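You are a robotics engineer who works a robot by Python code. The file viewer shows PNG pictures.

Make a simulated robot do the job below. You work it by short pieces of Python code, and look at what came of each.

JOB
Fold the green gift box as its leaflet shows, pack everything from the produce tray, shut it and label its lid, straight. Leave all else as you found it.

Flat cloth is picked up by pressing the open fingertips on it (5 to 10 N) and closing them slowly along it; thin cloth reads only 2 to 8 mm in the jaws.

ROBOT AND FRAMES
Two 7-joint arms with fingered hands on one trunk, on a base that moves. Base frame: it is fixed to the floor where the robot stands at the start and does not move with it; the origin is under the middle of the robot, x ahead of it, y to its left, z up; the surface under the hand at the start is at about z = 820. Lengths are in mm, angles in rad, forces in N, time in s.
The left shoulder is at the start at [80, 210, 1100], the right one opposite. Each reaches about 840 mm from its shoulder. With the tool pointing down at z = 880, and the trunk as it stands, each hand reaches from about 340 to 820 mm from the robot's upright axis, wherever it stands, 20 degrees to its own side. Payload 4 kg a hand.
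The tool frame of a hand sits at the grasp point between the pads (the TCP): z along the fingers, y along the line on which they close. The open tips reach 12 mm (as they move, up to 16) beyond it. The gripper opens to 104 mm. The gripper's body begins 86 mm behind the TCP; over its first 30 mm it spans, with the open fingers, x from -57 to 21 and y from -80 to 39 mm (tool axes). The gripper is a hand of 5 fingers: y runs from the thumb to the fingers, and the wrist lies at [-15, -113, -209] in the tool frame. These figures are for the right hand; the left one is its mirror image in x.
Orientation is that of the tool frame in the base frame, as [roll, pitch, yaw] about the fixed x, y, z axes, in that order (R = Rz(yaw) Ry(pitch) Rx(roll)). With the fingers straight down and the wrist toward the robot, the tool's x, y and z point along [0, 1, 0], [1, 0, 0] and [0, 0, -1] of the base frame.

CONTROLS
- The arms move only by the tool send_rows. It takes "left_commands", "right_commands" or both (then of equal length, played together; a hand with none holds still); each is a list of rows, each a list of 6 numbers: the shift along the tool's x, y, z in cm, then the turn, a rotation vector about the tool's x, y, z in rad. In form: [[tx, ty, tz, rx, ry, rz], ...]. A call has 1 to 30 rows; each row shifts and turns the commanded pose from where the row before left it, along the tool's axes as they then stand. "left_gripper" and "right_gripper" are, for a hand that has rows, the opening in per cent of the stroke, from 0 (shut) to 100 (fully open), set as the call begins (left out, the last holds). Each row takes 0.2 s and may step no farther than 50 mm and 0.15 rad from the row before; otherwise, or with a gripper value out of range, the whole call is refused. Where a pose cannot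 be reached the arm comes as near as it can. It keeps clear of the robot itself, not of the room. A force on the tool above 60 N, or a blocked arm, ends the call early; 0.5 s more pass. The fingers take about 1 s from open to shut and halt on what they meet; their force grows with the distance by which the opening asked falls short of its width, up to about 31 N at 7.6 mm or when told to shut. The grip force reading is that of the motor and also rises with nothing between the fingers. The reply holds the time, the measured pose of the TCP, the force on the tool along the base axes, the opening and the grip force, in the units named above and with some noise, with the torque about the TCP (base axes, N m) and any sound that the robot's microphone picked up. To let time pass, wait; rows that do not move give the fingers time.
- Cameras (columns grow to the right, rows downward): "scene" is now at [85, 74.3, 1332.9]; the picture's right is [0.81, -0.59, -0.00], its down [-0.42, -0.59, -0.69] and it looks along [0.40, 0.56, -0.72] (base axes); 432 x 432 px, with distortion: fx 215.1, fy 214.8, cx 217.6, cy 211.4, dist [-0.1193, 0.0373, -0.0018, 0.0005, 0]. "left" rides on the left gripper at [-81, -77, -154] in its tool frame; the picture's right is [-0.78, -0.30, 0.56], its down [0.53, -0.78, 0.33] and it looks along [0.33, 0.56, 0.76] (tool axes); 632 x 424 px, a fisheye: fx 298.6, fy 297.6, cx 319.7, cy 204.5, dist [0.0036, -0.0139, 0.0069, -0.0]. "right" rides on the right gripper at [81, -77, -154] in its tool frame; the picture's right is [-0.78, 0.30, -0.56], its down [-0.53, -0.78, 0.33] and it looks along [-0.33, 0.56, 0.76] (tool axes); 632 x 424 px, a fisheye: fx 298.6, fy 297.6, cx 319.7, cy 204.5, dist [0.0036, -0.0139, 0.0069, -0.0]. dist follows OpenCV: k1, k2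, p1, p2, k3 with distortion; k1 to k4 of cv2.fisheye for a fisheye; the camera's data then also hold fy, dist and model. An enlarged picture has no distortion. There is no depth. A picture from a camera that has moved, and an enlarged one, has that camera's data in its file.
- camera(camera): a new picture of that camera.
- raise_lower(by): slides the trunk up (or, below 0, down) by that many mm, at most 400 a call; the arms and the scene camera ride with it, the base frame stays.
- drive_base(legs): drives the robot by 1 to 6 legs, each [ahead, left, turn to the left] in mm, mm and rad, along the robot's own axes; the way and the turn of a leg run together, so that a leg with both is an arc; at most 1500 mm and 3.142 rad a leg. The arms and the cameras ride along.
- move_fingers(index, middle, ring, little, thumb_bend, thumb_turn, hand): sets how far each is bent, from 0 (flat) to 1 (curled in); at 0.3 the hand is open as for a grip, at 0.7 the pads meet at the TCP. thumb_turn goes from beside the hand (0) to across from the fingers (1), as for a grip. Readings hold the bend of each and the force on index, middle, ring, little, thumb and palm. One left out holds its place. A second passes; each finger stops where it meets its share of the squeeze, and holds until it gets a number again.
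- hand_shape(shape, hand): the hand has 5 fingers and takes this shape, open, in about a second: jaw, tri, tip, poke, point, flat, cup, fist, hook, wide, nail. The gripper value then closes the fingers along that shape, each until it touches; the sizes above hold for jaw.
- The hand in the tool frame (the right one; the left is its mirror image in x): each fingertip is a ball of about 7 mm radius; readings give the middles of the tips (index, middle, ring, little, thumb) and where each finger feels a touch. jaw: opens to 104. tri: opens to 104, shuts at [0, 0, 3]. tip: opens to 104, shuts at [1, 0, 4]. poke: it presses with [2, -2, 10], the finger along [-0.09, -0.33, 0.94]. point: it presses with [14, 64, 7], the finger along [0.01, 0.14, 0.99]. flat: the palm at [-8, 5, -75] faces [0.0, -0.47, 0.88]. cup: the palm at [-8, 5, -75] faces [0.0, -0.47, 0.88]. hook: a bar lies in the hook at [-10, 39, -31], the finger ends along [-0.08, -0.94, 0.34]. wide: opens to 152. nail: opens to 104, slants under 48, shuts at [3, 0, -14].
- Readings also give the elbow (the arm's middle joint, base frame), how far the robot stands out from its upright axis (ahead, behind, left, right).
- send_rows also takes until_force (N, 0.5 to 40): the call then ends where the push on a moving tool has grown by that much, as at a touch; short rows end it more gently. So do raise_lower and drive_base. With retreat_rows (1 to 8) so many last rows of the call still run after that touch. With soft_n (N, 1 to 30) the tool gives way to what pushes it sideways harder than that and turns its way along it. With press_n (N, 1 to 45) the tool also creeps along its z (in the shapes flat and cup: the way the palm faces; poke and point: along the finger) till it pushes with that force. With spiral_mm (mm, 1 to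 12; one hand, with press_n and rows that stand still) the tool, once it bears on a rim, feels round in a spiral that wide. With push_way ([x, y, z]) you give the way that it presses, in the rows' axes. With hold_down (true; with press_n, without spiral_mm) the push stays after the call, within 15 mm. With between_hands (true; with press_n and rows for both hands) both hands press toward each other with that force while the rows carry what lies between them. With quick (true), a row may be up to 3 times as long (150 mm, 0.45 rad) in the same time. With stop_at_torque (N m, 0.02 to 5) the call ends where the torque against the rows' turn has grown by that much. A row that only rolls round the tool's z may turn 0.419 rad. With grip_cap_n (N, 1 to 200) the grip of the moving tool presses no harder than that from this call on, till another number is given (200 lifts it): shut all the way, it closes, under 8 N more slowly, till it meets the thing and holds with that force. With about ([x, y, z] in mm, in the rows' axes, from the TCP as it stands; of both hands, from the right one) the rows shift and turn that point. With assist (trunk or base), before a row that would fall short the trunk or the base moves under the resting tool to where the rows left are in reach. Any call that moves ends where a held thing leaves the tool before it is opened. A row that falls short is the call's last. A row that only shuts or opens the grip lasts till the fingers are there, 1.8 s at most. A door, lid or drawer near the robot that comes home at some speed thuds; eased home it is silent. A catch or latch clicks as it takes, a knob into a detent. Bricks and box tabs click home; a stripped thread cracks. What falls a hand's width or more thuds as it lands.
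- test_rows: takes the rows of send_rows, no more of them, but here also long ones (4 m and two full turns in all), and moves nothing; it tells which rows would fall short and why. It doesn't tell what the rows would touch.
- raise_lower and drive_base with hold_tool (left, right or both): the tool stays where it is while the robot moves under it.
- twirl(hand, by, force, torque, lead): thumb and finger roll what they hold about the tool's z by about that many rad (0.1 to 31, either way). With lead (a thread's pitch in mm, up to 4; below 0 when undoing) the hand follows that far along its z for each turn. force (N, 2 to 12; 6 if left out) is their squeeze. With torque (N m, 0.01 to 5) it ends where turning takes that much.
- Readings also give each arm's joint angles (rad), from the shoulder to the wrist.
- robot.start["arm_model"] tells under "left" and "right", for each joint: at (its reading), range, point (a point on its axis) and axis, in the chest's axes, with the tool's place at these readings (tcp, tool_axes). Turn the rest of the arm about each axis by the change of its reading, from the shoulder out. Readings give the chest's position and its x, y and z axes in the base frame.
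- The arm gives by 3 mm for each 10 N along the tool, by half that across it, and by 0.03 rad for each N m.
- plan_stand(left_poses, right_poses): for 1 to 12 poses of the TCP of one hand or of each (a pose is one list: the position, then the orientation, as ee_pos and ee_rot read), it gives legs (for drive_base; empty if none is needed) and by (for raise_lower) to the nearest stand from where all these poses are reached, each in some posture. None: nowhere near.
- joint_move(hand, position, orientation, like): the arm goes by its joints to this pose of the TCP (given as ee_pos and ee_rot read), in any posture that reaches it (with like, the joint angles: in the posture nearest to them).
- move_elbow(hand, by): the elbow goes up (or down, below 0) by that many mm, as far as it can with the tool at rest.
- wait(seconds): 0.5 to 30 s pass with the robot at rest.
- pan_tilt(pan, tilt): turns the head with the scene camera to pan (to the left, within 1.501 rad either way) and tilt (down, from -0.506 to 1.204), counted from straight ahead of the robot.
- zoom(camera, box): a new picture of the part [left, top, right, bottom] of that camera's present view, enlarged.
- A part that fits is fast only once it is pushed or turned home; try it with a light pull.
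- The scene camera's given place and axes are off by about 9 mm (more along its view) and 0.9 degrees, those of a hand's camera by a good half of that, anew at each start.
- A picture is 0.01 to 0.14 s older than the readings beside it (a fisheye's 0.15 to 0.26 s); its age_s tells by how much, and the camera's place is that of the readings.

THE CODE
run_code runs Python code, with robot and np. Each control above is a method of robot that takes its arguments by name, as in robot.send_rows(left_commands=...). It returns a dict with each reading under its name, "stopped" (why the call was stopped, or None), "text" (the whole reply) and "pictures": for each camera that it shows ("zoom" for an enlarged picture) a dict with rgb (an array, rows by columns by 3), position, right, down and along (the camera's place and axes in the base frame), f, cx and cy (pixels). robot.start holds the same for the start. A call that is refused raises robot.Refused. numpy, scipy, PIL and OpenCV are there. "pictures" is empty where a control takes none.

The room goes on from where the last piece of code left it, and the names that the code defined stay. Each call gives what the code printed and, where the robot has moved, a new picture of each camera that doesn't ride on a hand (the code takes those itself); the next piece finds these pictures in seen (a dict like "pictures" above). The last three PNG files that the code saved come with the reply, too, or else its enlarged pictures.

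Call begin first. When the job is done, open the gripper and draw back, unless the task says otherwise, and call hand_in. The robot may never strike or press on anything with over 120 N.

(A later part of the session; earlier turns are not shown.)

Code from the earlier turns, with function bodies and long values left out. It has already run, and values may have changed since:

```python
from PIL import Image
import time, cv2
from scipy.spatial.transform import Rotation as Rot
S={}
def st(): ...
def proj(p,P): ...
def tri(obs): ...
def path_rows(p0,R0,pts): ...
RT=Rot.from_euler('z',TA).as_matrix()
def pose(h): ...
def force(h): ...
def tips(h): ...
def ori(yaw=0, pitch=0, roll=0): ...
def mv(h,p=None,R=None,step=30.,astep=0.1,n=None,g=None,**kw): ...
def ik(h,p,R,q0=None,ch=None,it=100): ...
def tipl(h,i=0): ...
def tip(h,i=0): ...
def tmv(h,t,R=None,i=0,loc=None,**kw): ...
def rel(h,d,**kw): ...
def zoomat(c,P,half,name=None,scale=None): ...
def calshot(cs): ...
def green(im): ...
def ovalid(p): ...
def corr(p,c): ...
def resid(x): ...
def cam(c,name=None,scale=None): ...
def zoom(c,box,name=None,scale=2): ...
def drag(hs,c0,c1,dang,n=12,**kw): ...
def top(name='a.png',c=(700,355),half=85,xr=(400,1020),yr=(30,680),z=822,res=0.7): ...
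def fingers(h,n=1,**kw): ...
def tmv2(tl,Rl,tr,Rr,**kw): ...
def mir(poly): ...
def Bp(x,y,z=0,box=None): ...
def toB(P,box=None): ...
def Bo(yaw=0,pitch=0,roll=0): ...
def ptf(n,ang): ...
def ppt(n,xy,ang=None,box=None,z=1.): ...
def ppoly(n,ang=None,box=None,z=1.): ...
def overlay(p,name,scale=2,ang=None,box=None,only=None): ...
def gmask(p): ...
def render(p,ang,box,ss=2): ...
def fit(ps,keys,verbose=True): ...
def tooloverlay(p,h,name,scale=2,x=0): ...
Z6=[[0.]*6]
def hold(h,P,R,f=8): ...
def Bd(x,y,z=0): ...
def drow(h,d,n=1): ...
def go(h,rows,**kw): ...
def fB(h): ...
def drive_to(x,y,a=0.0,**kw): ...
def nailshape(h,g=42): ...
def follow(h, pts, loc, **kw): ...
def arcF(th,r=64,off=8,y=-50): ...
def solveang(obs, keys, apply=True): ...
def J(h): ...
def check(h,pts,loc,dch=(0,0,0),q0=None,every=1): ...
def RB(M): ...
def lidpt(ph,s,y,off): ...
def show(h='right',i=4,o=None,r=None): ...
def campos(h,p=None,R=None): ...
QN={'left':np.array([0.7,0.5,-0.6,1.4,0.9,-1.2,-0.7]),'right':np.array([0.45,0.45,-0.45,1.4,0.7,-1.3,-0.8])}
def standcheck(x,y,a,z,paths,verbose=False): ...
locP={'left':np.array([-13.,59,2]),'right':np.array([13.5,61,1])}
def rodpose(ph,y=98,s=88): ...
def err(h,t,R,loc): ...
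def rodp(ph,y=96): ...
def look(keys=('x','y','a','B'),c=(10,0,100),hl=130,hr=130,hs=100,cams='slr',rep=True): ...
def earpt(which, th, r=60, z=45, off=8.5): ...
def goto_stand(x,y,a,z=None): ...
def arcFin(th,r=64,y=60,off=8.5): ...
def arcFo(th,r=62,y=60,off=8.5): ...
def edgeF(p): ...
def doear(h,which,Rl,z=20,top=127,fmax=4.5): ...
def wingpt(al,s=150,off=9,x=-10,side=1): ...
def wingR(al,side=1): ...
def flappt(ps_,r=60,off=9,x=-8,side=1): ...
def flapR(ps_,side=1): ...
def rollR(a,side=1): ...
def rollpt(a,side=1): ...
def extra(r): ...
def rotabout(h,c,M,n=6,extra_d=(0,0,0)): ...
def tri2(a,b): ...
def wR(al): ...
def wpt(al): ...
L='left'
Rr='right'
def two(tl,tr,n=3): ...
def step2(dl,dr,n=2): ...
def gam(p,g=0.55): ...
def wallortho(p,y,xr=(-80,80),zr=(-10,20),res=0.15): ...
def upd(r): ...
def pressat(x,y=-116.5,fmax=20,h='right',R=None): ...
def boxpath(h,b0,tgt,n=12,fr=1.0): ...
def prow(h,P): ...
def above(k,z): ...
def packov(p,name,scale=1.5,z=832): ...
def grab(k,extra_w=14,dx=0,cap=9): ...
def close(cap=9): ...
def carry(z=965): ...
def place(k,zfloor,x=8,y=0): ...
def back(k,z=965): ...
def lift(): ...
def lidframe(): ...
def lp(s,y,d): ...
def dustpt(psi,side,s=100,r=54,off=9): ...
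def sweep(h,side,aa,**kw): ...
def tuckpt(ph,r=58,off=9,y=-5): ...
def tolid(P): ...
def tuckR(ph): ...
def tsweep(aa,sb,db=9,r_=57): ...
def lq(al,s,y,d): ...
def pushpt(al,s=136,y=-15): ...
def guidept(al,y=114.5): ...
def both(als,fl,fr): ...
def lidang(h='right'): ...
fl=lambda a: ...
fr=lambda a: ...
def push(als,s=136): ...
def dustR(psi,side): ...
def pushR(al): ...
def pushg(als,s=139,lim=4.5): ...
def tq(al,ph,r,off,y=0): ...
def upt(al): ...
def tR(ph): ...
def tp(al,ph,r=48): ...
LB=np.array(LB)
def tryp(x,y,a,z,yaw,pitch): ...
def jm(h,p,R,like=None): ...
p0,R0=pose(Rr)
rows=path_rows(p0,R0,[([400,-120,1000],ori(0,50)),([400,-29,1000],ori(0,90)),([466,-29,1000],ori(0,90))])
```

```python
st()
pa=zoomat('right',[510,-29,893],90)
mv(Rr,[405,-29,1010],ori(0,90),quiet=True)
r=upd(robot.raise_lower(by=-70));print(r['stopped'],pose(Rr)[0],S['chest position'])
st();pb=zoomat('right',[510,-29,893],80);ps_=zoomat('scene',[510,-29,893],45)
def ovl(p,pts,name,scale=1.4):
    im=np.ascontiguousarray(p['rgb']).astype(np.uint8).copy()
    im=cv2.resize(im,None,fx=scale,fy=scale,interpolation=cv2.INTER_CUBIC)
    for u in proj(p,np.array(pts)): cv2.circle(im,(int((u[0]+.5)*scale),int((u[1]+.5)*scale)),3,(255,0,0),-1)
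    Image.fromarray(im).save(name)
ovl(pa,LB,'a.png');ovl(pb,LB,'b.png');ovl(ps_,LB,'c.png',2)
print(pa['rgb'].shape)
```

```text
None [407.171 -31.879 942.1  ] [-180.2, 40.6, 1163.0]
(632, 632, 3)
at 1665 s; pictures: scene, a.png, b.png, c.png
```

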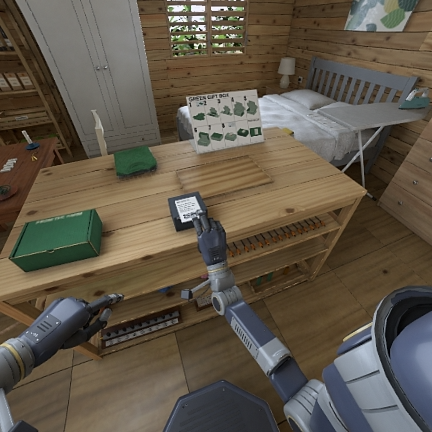

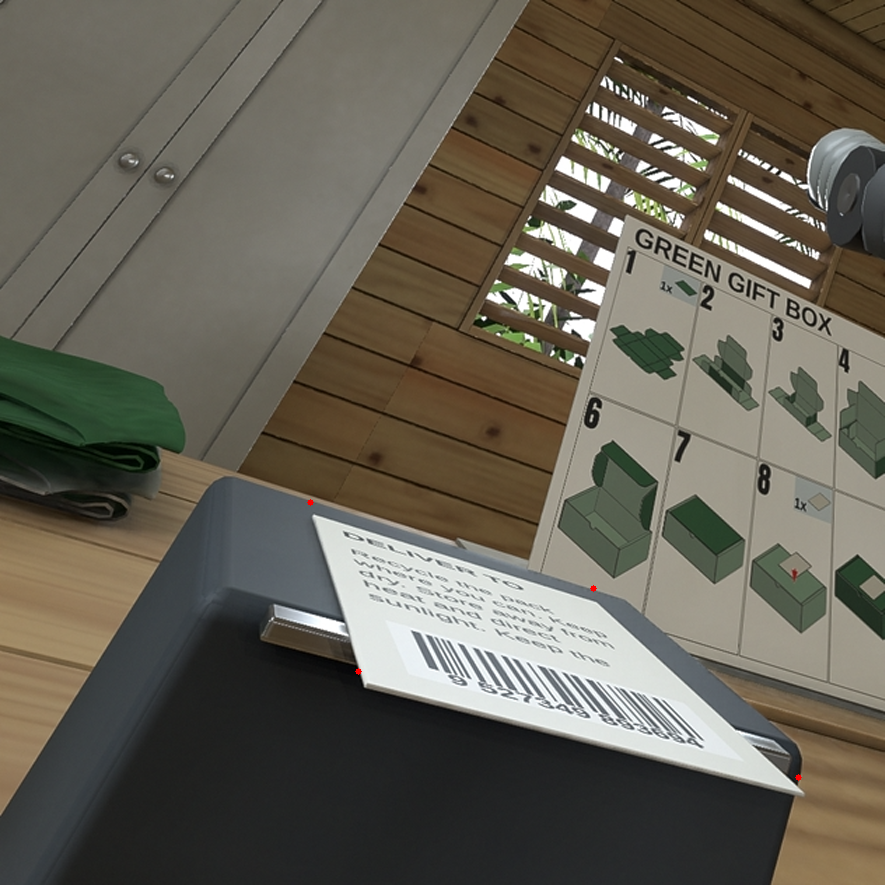

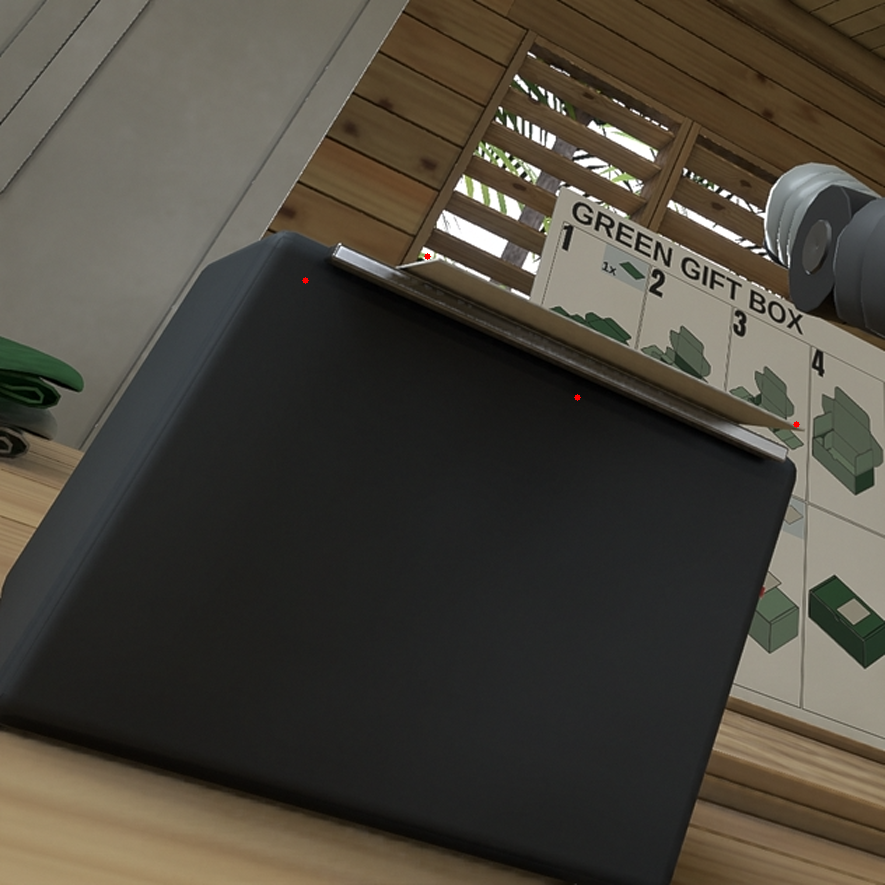

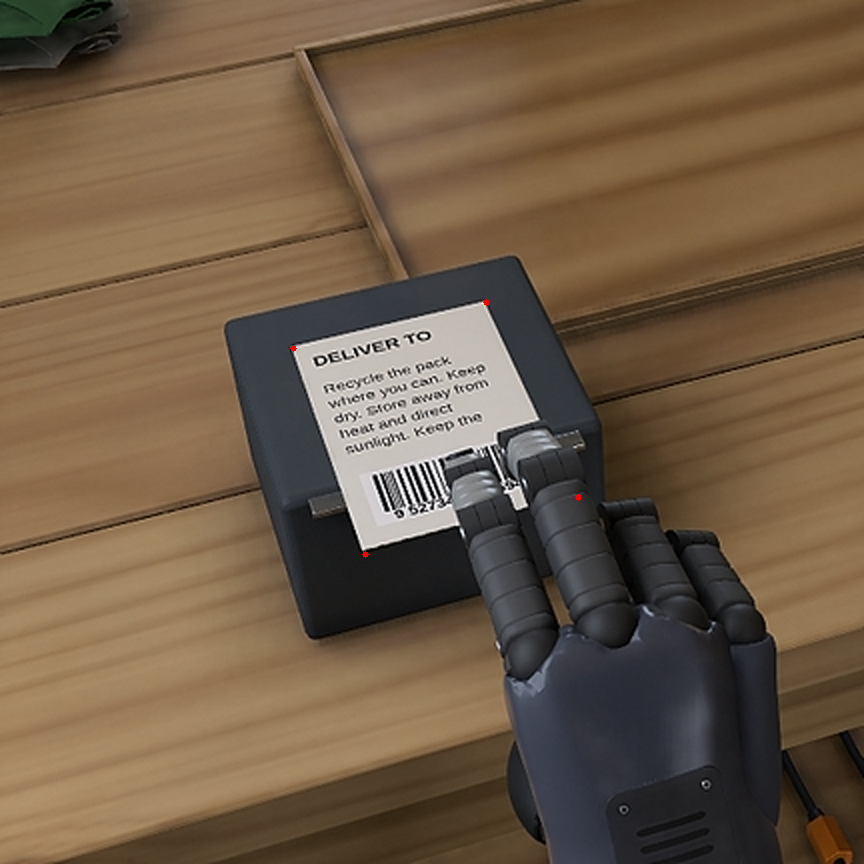

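```python
f=lambda u,s=1.4:(np.array(u,float)/s-0.5)
print(tri([(pa,f((364,686))),(pb,f((433,261)))]))
print(tri([(pa,f((803,794))),(pb,f((805,430)))]))
print(tri([(pa,f((364,686))),(pb,f((433,261))),(ps_,f((360,552),2))]))
print(tri([(pa,f((314,516))),(ps_,f((293,347),2))]))
r=upd(robot.raise_lower(by=-45));print(r['stopped'],pose(Rr)[0],S['chest position']);J(Rr)
print(S['right_fingertips'])
```

```text
(array([455.723,   8.724, 892.099]), [0.14965827031624182, 0.14965827031620602])
(array([455.058, -67.179, 892.384]), [0.27675417752625325, 0.2767541775263286])
(array([459.559,   8.89 , 892.212]), [1.555443487212966, 0.8939816824508703, 2.1456173881226563])
(array([576.989,   8.041, 891.084]), [1.2263318361304378, 1.2263318361304367])
None [405.78 -30.18 895.2 ] [-179.7, 40.9, 1118.8]
right q [-1.65  0.02  1.44  1.38  0.2   0.85 -0.27] elbow [ -97. -108.  820.]
[[8.3, 23.1, 4.1], [-8.5, 24.4, 3.9], [-24.8, -7.2, -54.9], [-36.1, -7.8, -61.5], [-0.2, -24.8, 2.7]]
at 1667 s; pictures: scene
```

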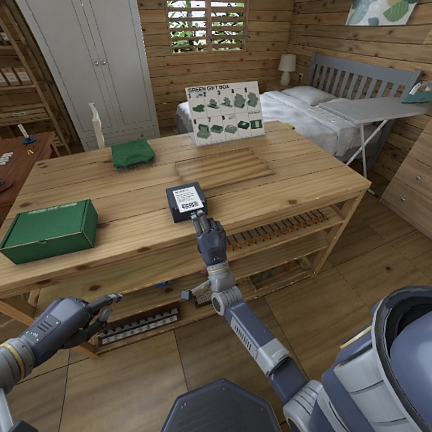

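```python
R0=ori(0,90)
mv(Rr,[430,-29,892.5],R0,quiet=True)
r=mv(Rr,[466,-29,892.5],R0,n=6,until_force=3);J(Rr)
st();print(tips(Rr).round(1))
pa=zoomat('right',[475,-29,893],70,'a.png');ps_=zoomat('scene',[490,-29,893],35,'b.png')
```

```text
right pos [466.1 -30.4 891.8] z [ 1.   -0.01 -0.  ] y [ 0. -0.  1.] F [0.5 0.5 0.1] w 33.6 ff [0.1, 0.0, 0.0, 0.0, 0.0, 0.0]
  >> right joints allow a turn about the tool's z of: [2.618, -2.443]
right q [-1.    0.36  1.18  1.18 -0.4   0.89  0.08] elbow [-38. -16. 834.]
[[469.9 -22.4 915.4]
 [469.6 -39.2 916.6]
 [410.6 -55.  885.2]
 [404.  -66.2 884.5]
 [468.3 -30.6 867.5]]
at 1670 s; pictures: scene, a.png, b.png
```

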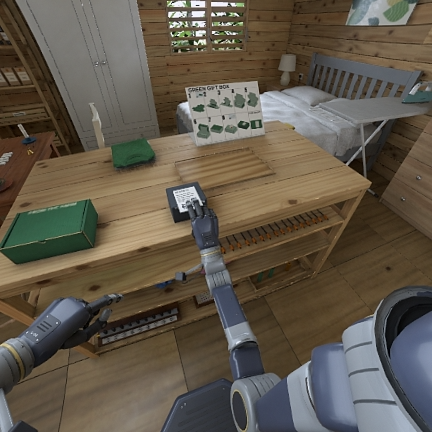

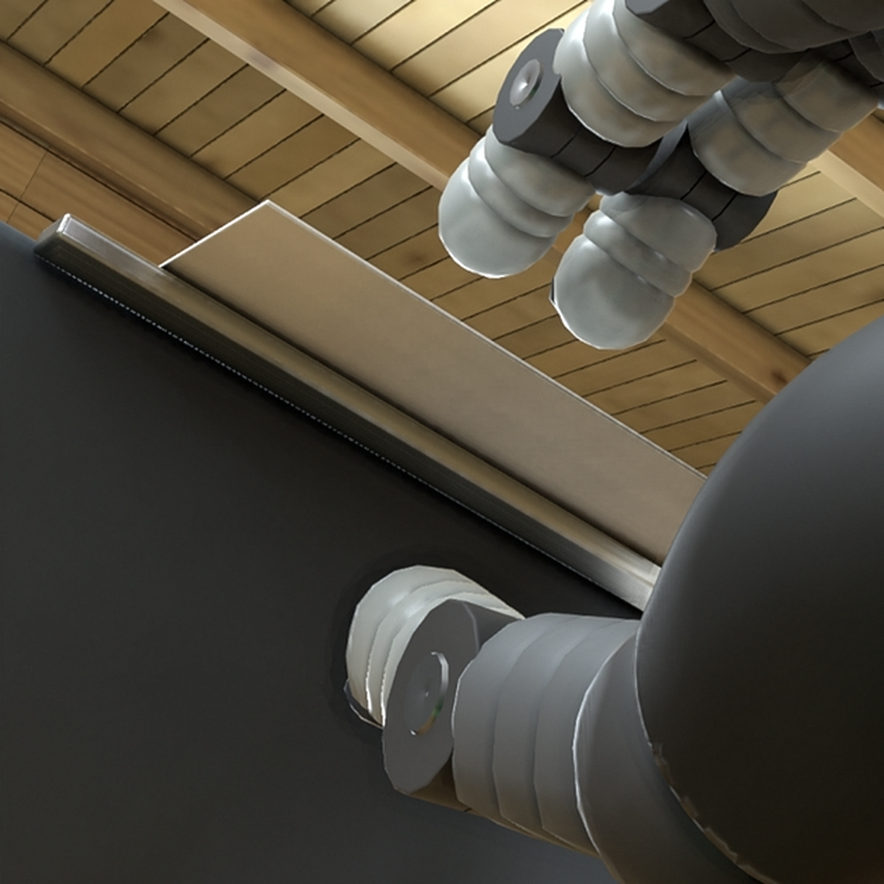

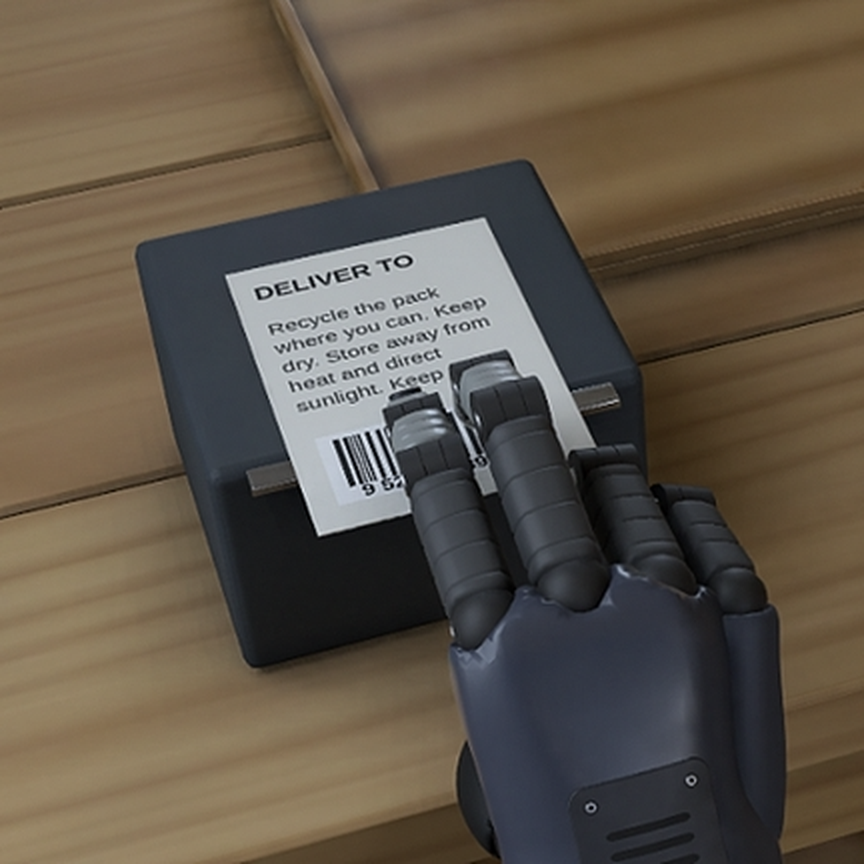

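```python
mv(Rr,[467,-29,892.8],R0,n=1,quiet=True)
for g in (16,7):
    r=go(Rr,Z6*2,right_gripper=g,grip_cap_n=15);print(tips(Rr)[[0,1,4]].round(1))
pa=zoomat('right',[475,-29,893],70,'a.png')
r=go(Rr,Z6*4,right_gripper=0,grip_cap_n=15);print(tips(Rr)[[0,1,4]].round(1),S['right_gripper_force'],S.get('right_touch'))
st();pa=zoomat('right',[475,-29,893],70,'b.png');ps_=zoomat('scene',[490,-29,893],35,'c.png')
```

```text
right pos [467.  -28.2 894.4] z [1. 0. 0.] y [-0.    0.01  1.  ] F [-0.6  0.6  0. ] w 13.8 ff [0.0, 0.0, 0.1, 0.0, 0.1, 0.1]
  >> right joints allow a turn about the tool's z of: [2.618, -2.443]
[[472.1 -19.1 909.7]
 [470.6 -37.4 909.9]
 [469.4 -28.7 878.3]]
STOPPED: stopped in row 2 (right hand): the held thing left the tool; the commanded pose is now the measured one
right pos [466.6 -28.3 894.6] z [1. 0. 0.] y [-0.    0.01  1.  ] F [-0.3 -0.4 -0.4] w 7.4 ff [0.0, 0.1, 0.1, 0.1, 0.0, 0.1]
  >> right joints allow a turn about the tool's z of: [2.618, -2.443]
  >> stopped in row 2 (right hand): the held thing left the tool; the commanded pose is now the measured one
[[470.7 -19.  905.9]
 [470.2 -37.  905.5]
 [469.8 -28.6 882.8]]
right pos [466.8 -28.1 893.4] z [1. 0. 0.] y [-0.    0.01  1.  ] F [2.  0.1 2.5] w 0.0 ff [7.8, 6.6, 0.0, 0.1, 11.9, 0.1]
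  >> right joints allow a turn about the tool's z of: [2.618, -2.443]
[[470.5 -19.  899.3]
 [471.2 -37.4 898.7]
 [468.9 -27.8 888.8]] 15.0 [[9.0, 0.5, 4.7], [-9.0, 1.0, 3.3], None, None, [-0.2, 0.4, 2.4]]
at 1675 s; pictures: scene, a.png, b.png, c.png
```

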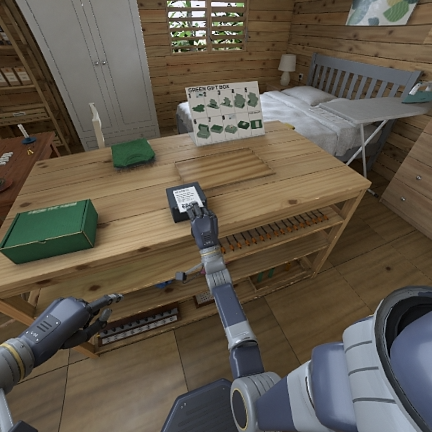

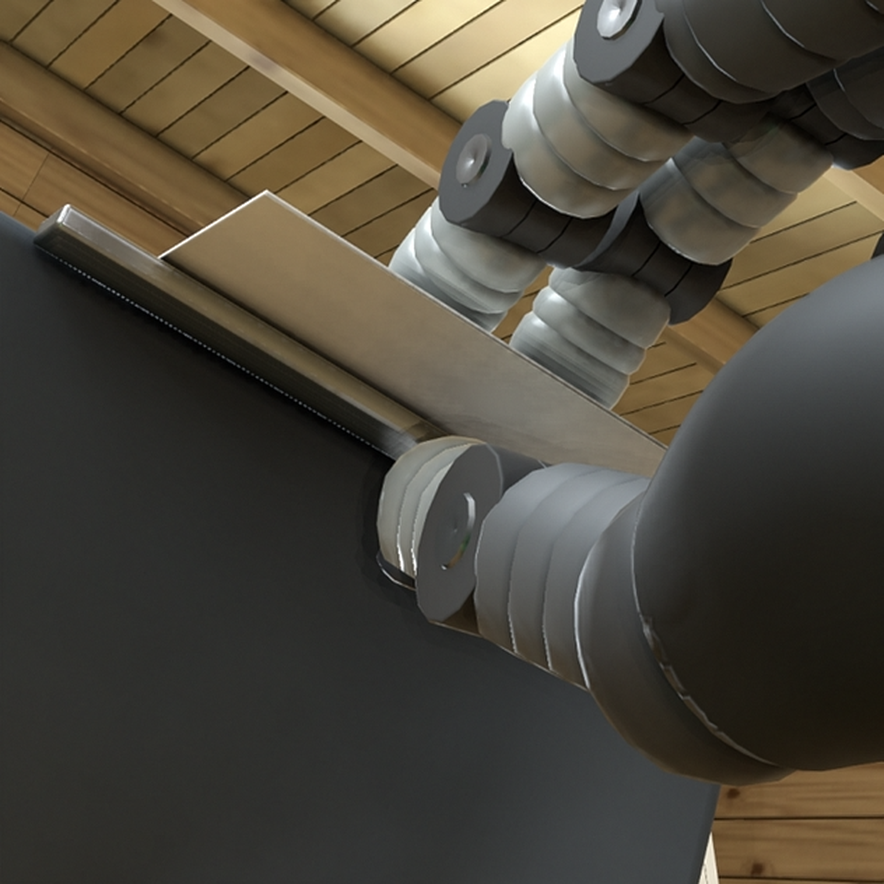

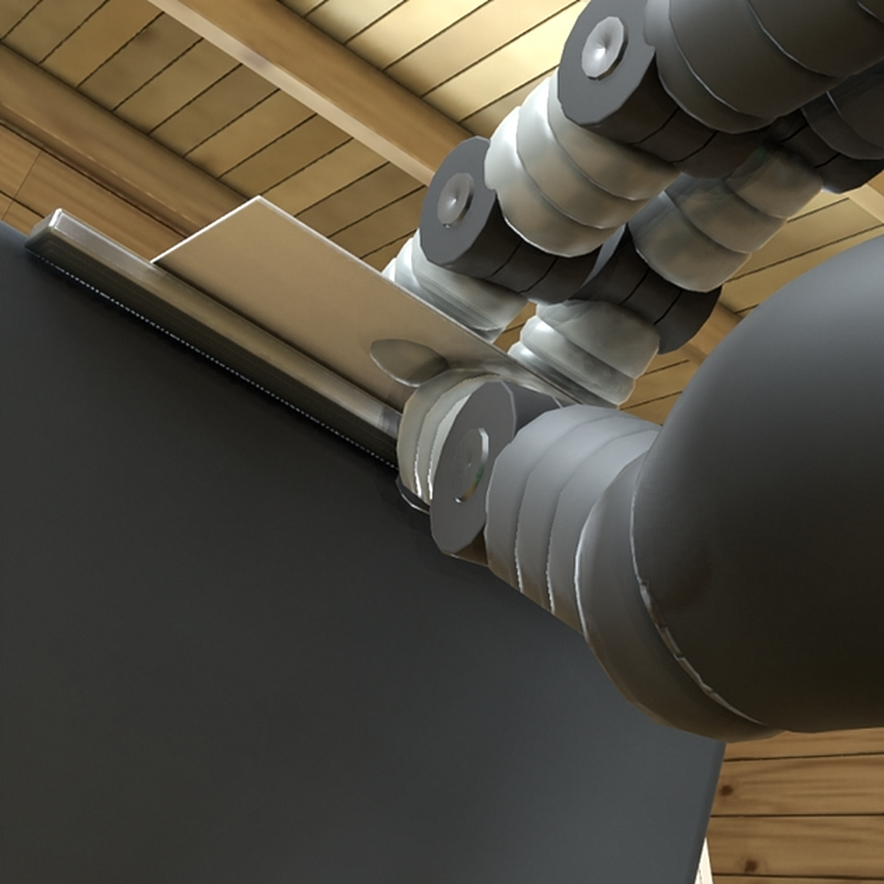

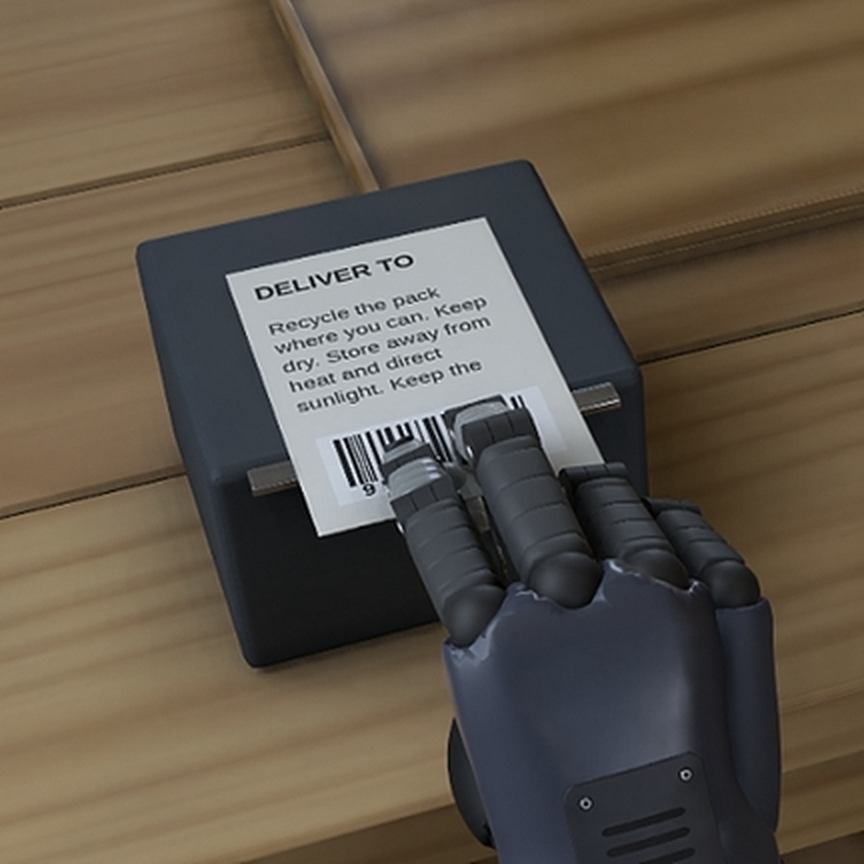

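```python
LB2=np.array([[572.5,9,892.3],[572.5,-67.3,892.3],[457,-67.3,892.3],[457,9,892.3]])
p0,R0_=pose(Rr);LBloc=(LB2-p0)@R0_;print(LBloc.round(1))
for i in range(6):
    r=go(Rr,drow(Rr,[-2,0,0.7],1)+Z6,quiet=True)
    print(pose(Rr)[0].round(1),force(Rr).round(1),S['right_ft_torque'],S['right_finger forces'],S['right_touch'],r['stopped'])
    if np.linalg.norm(force(Rr))>7 or r['stopped']:break
st();pa=zoomat('right',[475,-29,893],70,'b.png');ps_=zoomat('scene',[490,-29,893],35,'c.png')
```

```text
[[ 36.8  -1.3 105.8]
 [-39.5  -1.9 105.6]
 [-39.1  -1.4  -9.9]
 [ 37.2  -0.8  -9.7]]
[466.4 -28.2 893.5] [4.3 1.2 2.7] [0.0, -0.06, 0.01] [7.3, 6.1, 0.0, 0.1, 10.8, 0.1] [[9.0, 0.5, 4.9], [-8.4, 0.7, 3.6], None, None, [-0.1, 1.7, 2.2]] None
[465.7 -28.9 894.7] [7.1 0.  2.1] [0.02, -0.02, 0.0] [6.6, 5.7, 0.0, 0.1, 10.7, 0.0] [[9.7, 1.2, 3.3], [-9.7, 0.8, 4.2], None, None, [0.1, 0.3, 1.8]] None
at 1677 s; pictures: scene, b.png, c.png
```

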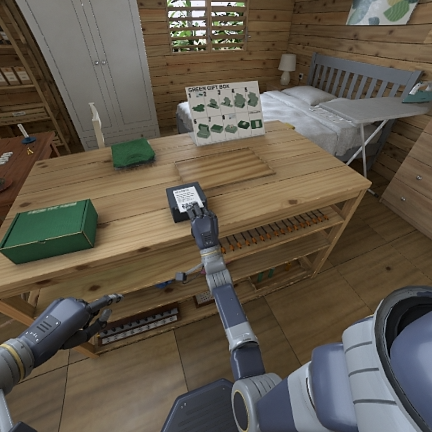

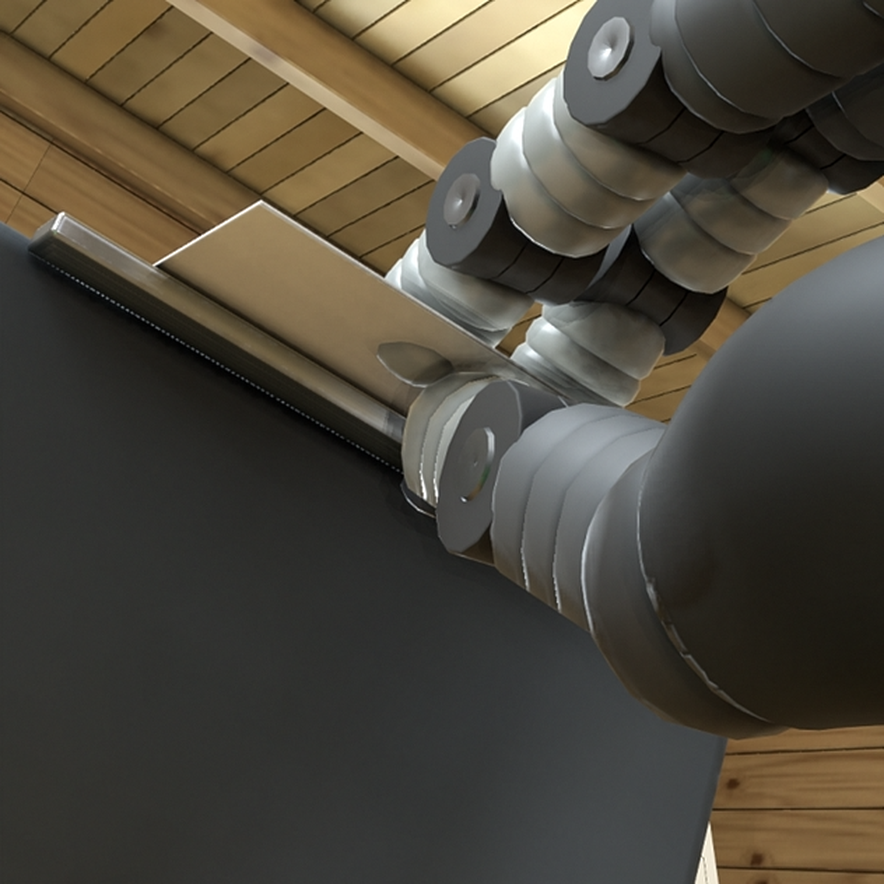

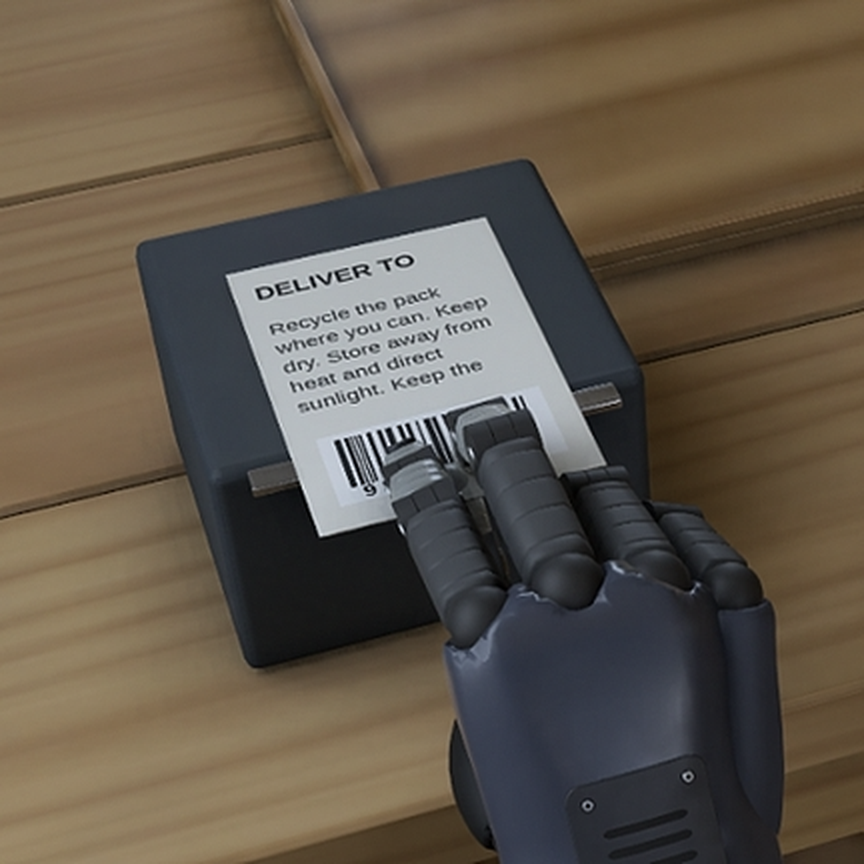

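```python
r=go(Rr,drow(Rr,[4,0,0],2)+Z6,quiet=True);print(pose(Rr)[0].round(1),force(Rr).round(1))
for i in range(8):
    r=go(Rr,drow(Rr,[0,0,1.5],1)+Z6,quiet=True)
    print(pose(Rr)[0].round(1),force(Rr).round(1),S['right_ft_torque'],S['right_finger forces'],S['right_touch'],r['stopped'])
    if np.linalg.norm(force(Rr))>6 or r['stopped']:break
st();pa=zoomat('right',[475,-29,893],70,'b.png');ps_=zoomat('scene',[490,-29,893],35,'c.png')
```

```text
[466.2 -28.9 894.7] [1.6 1.6 2.3]
[465.8 -30.  894.8] [0.4 0.8 0.2] [0.03, 0.01, 0.02] [6.9, 6.1, 0.0, 0.1, 12.7, 0.0] [[8.7, 0.5, 4.0], [-8.5, 1.0, 4.1], None, None, [0.3, -0.1, 2.4]] None
[467.4 -28.8 898.2] [ 0.8 -0.9 -0.7] [0.05, -0.02, -0.06] [6.9, 6.0, 0.1, 0.0, 12.8, 0.0] [[8.6, 1.3, 4.3], [-9.9, 0.9, 3.9], None, None, [0.1, -0.1, 1.9]] None
[465.8 -30.9 897. ] [-0.1 -0.1  0.4] [0.0, 0.0, -0.03] [6.8, 6.0, 0.1, 0.0, 12.7, 0.0] [[9.3, 0.6, 4.4], [-9.4, 0.7, 4.1], None, None, [0.0, -0.4, 1.6]] None
[466.1 -28.9 899.6] [ 0.5 -0.7  0. ] [0.01, 0.03, 0.01] [6.8, 6.1, 0.0, 0.2, 12.9, 0.0] [[8.6, 0.9, 4.1], [-8.5, 0.7, 3.0], None, None, [-0.2, -0.1, 2.0]] None
[466.7 -28.5 901.9] [0.1 0.4 0.8] [0.0, 0.0, 0.01] [6.6, 6.1, 0.0, 0.0, 12.8, 0.0] [[8.9, 0.8, 3.9], [-8.5, 0.9, 2.8], None, None, [-0.1, 0.9, 2.4]] None
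[466.1 -27.9 903.8] [ 0.5 -0.5  0. ] [0.02, 0.01, 0.02] [7.4, 6.1, 0.0, 0.0, 13.5, 0.1] [[8.1, 0.2, 3.6], [-9.4, 0.5, 2.7], None, None, [0.3, 0.4, 1.9]] None
[466.1 -28.2 905.2] [-0.4  0.1  0.1] [0.02, 0.02, 0.03] [7.3, 6.3, 0.0, 0.0, 13.6, 0.1] [[7.6, -0.2, 3.1], [-8.9, 0.7, 2.5], None, None, [0.2, 0.2, 3.3]] None
[467.1 -28.4 906. ] [-0.3 -0.8 -1.6] [0.02, 0.02, -0.01] [7.3, 6.2, 0.1, 0.1, 13.5, 0.0] [[8.3, 0.2, 3.5], [-9.3, 0.7, 2.7], None, None, [0.2, 0.0, 3.3]] None
at 1682 s; pictures: scene, b.png, c.png
```

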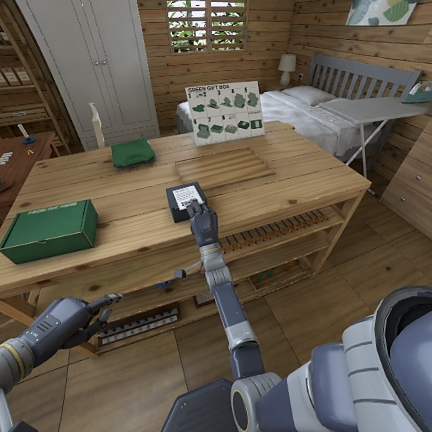

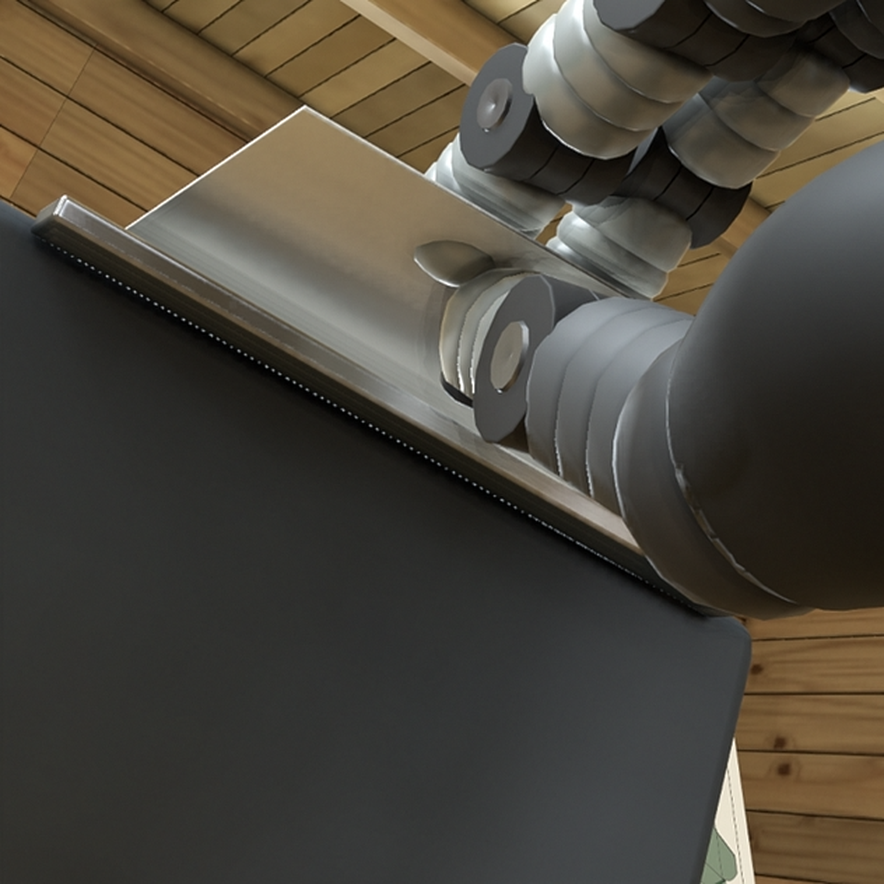

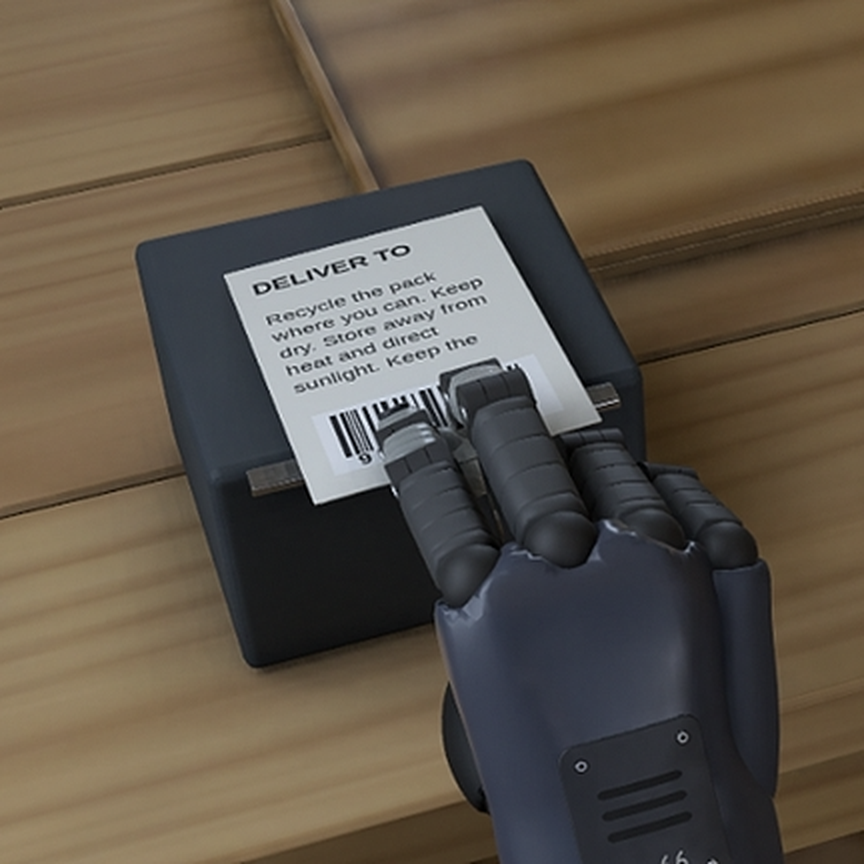

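```python
for i in range(3):
    r=go(Rr,drow(Rr,[0,0,10],4)+Z6,quiet=True)
    print(pose(Rr)[0].round(1),force(Rr).round(1),S['right_ft_torque'],S['right_finger forces'],S['right_touch'],r['stopped'])
    if np.linalg.norm(force(Rr))>4 or r['stopped']:break
st();pa=zoomat('right',pose(Rr)[0]+[40,0,-10],90,'b.png');ps_=zoomat('scene',[500,-29,910],35,'c.png')
pl=zoomat('left',pose(Rr)[0]+[40,0,-10],70,'a.png')
```

```text
[467.2 -27.4 917.1] [ 0.8 -0.1 -0.2] [-0.01, -0.01, -0.03] [7.3, 6.3, 0.0, 0.0, 13.4, 0.0] [[7.8, 0.3, 2.6], [-8.8, 1.4, 2.0], None, None, [-0.2, 0.1, 2.8]] None
[467.1 -28.7 924.9] [ 0.1 -0.9  0. ] [-0.02, 0.02, 0.0] [7.2, 6.2, 0.0, 0.0, 13.5, 0.1] [[7.9, -0.5, 3.4], [-8.5, 1.2, 2.4], None, None, [0.4, 0.2, 2.8]] None
[467.9 -27.7 936.9] [ 0.7  0.3 -0.8] [0.0, -0.04, 0.01] [7.2, 6.2, 0.0, 0.0, 13.4, 0.1] [[8.3, -0.1, 2.0], [-9.4, 0.6, 2.7], None, None, [0.1, -0.7, 2.7]] None
at 1687 s; pictures: scene, b.png, c.png, a.png
```

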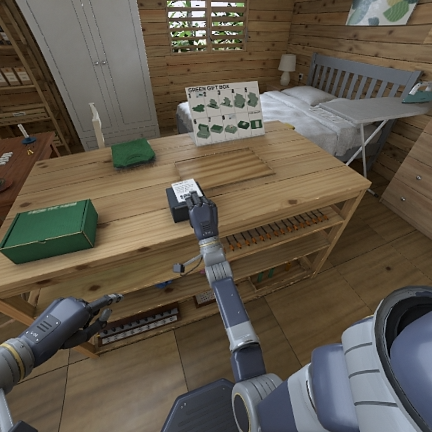

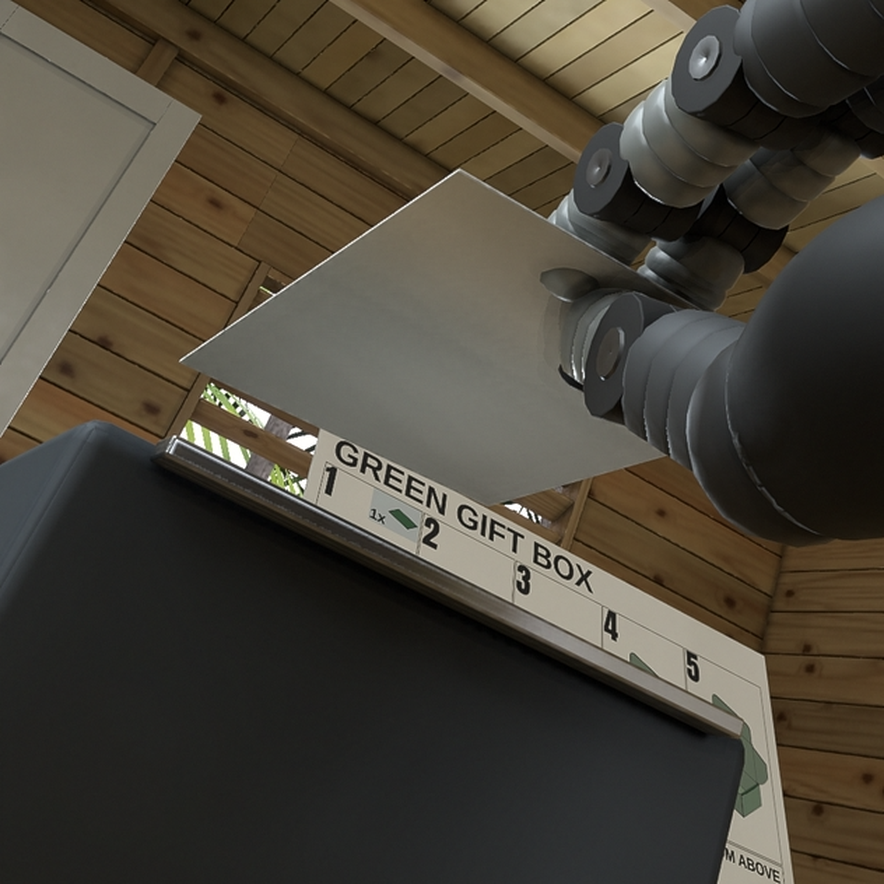

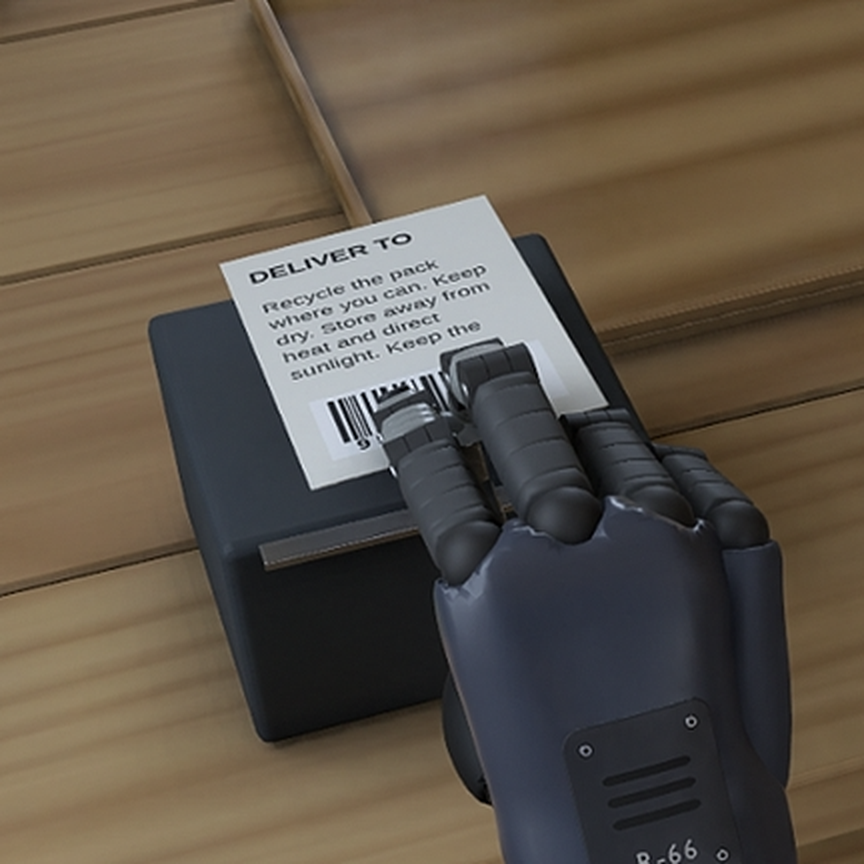

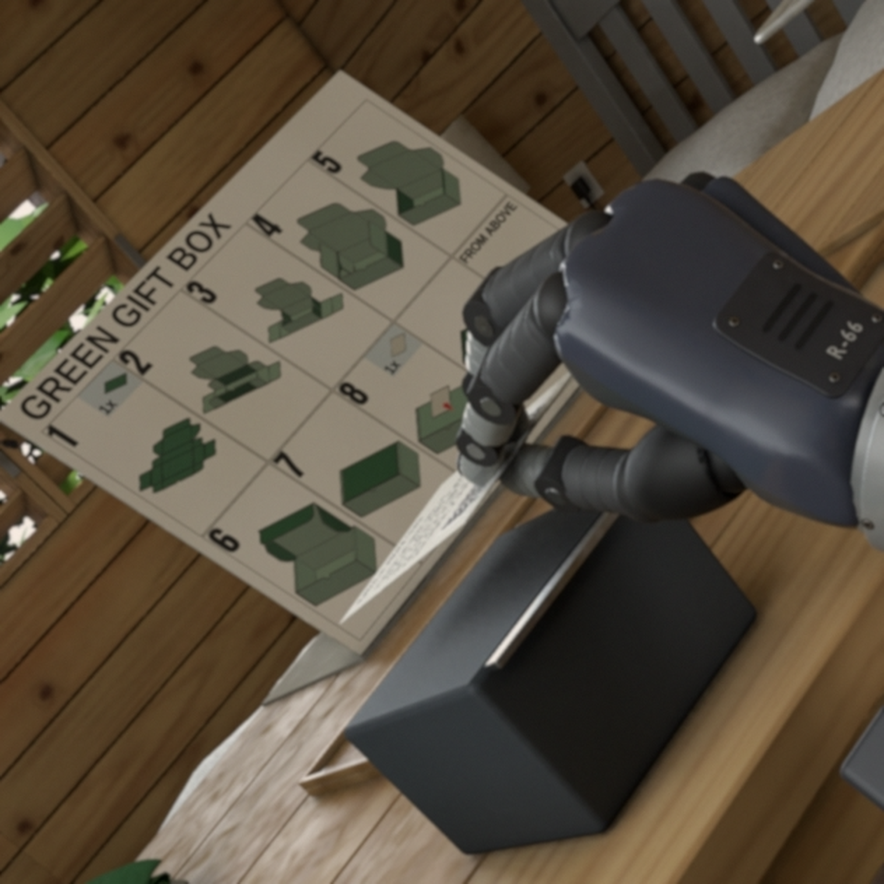

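```python
r=upd(robot.raise_lower(by=80));print(r['stopped'],pose(Rr)[0],S['chest position'],S['right_finger forces']);J(Rr);J(L)
QN[Rr]=np.array([-0.5,0.2,0.5,1.3,0,0.4,0])
pQ=[(Bp(-40,-20,170),Bo(0,75)),(Bp(-40,-20,115),Bo(0,75)),(Bp(-42,-20,105),Bo(0,60)),(Bp(-90,-20,105),Bo(0,60))]
for yw,pt in [(-80,0),(-70,10),(-60,15)]:
  pH=[(Bp(46,-20,140),Bo(yw,pt)),(Bp(46,-20,88),Bo(yw,pt))]
  for stn in [(-50,500,-0.2,1200),(-50,550,-0.2,1200),(0,550,-0.2,1200),(-50,500,0,1200),(-50,550,-0.35,1200),(-30,550,-0.2,1150),(-80,520,-0.3,1180)]:
    print(yw,stn,standcheck(*stn,[(Rr,pQ,np.zeros(3)),(L,pH,locP[L])]))
```

```text
None [ 466.328  -28.289 1015.3  ] [-179.4, 41.0, 1198.6] [7.2, 5.9, 0.0, 0.0, 13.1, 0.0]
right q [-1.03  0.35  1.16  1.32 -0.42  0.75  0.11] elbow [-43. -17. 911.]
left q [ 0.29 -0.05  0.12  2.44  0.9  -1.73 -0.69] elbow [-109.  300.  899.]
-80 (-50, 500, -0.2, 1200) [np.float64(0.1), np.float64(0.4), np.float64(0.1), np.float64(0.57)]
-80 (-50, 550, -0.2, 1200) [np.float64(0.1), np.float64(0.62), np.float64(0.1), np.float64(0.46)]
-80 (0, 550, -0.2, 1200) [np.float64(0.2), np.float64(0.75), np.float64(0.1), np.float64(0.58)]
-80 (-50, 500, 0, 1200) [np.float64(0.2), np.float64(0.78), np.float64(3.0), np.float64(0.02)]
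-80 (-50, 550, -0.35, 1200) [np.float64(0.2), np.float64(0.1), np.float64(0.1), np.float64(0.57)]
-80 (-30, 550, -0.2, 1150) [np.float64(0.2), np.float64(0.68), np.float64(0.1), np.float64(0.54)]
-80 (-80, 520, -0.3, 1180) [np.float64(0.1), np.float64(0.18), np.float64(0.1), np.float64(0.48)]
-70 (-50, 500, -0.2, 1200) [np.float64(0.1), np.float64(0.4), np.float64(0.1), np.float64(0.71)]
-70 (-50, 550, -0.2, 1200) [np.float64(0.1), np.float64(0.62), np.float64(0.1), np.float64(0.79)]
-70 (0, 550, -0.2, 1200) [np.float64(0.2), np.float64(0.75), np.float64(0.2), np.float64(0.73)]
-70 (-50, 500, 0, 1200) [np.float64(0.2), np.float64(0.78), np.float64(0.1), np.float64(0.56)]
-70 (-50, 550, -0.35, 1200) [np.float64(0.2), np.float64(0.1), np.float64(0.1), np.float64(0.71)]
-70 (-30, 550, -0.2, 1150) [np.float64(0.2), np.float64(0.68), np.float64(0.1), np.float64(0.69)]
-70 (-80, 520, -0.3, 1180) [np.float64(0.1), np.float64(0.18), np.float64(0.1), np.float64(0.69)]
-60 (-50, 500, -0.2, 1200) [np.float64(0.1), np.float64(0.4), np.float64(0.1), np.float64(0.83)]
-60 (-50, 550, -0.2, 1200) [np.float64(0.1), np.float64(0.62), np.float64(0.2), np.float64(0.91)]
-60 (0, 550, -0.2, 1200) [np.float64(0.2), np.float64(0.75), np.float64(0.1), np.float64(0.85)]
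-60 (-50, 500, 0, 1200) [np.float64(0.2), np.float64(0.78), np.float64(0.1), np.float64(0.85)]
-60 (-50, 550, -0.35, 1200) [np.float64(0.2), np.float64(0.1), np.float64(0.1), np.float64(0.83)]
-60 (-30, 550, -0.2, 1150) [np.float64(0.2), np.float64(0.68), np.float64(0.1), np.float64(0.79)]
-60 (-80, 520, -0.3, 1180) [np.float64(0.1), np.float64(0.18), np.float64(0.1), np.float64(0.81)]
at 1689 s; pictures: scene
```

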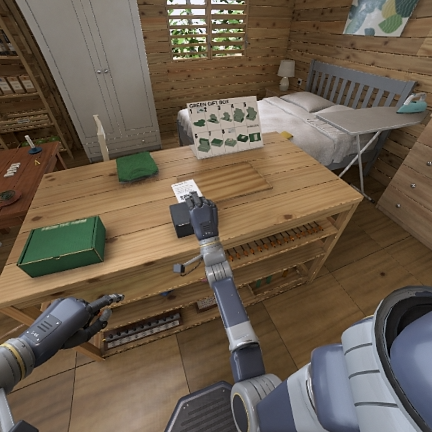

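```python
print(standcheck(-60,510,-0.1,1200,[(Rr,pQ,np.zeros(3)),(L,[(Bp(46,-20,140),Bo(-70,10)),(Bp(46,-20,88),Bo(-70,10))],locP[L])],True))
mv(Rr,[440,-29,1030],ori(0,80),step=10,astep=0.04,quiet=True)
drive_to(-158,505,0);print(S['right_finger forces'],pose(Rr)[0],pose(L)[0])
upd(robot.pan_tilt(pan=-0.15,tilt=0.8))
```

```text
right err 0 0.0 [-1.05  0.1   0.68  1.54  0.65  0.45 -0.79] elbow [ -2. 312. 900.] wrist [286. 390. 935.]
right err 0 0.0 [-1.    0.09  0.63  1.36  0.49  0.61 -0.59] elbow [ -3. 309. 900.] wrist [286. 390. 880.]
right err 0 0.0 [-1.14  0.07  0.75  1.55  1.27  0.35 -1.34] elbow [ -9. 305. 900.] wrist [277. 391. 931.]
right err 0 0.0 [-1.29 -0.13  0.7   1.69  1.46  0.55 -1.42] elbow [-33. 248. 904.] wrist [229. 393. 931.]
left err 0 0.0 [ 0.12  1.14 -0.65  0.75  1.22 -1.22 -0.91] elbow [ 306.  727. 1062.] wrist [ 568.  600. 1136.]
left err 0 0.0 [ 0.1   1.08 -0.65  0.68  1.23 -1.15 -1.  ] elbow [ 297.  723. 1044.] wrist [ 568.  600. 1084.]
[np.float64(0.1), np.float64(0.58), np.float64(0.1), np.float64(0.65)]
base (array([-160.059,  500.466]), -0.0020000000000000018) None
[7.2, 6.6, 0.1, 0.0, 13.7, 0.1] [ 439.608  372.517 1030.2  ] [184.465 644.214 975.3  ]
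at 1694 s; pictures: scene
```

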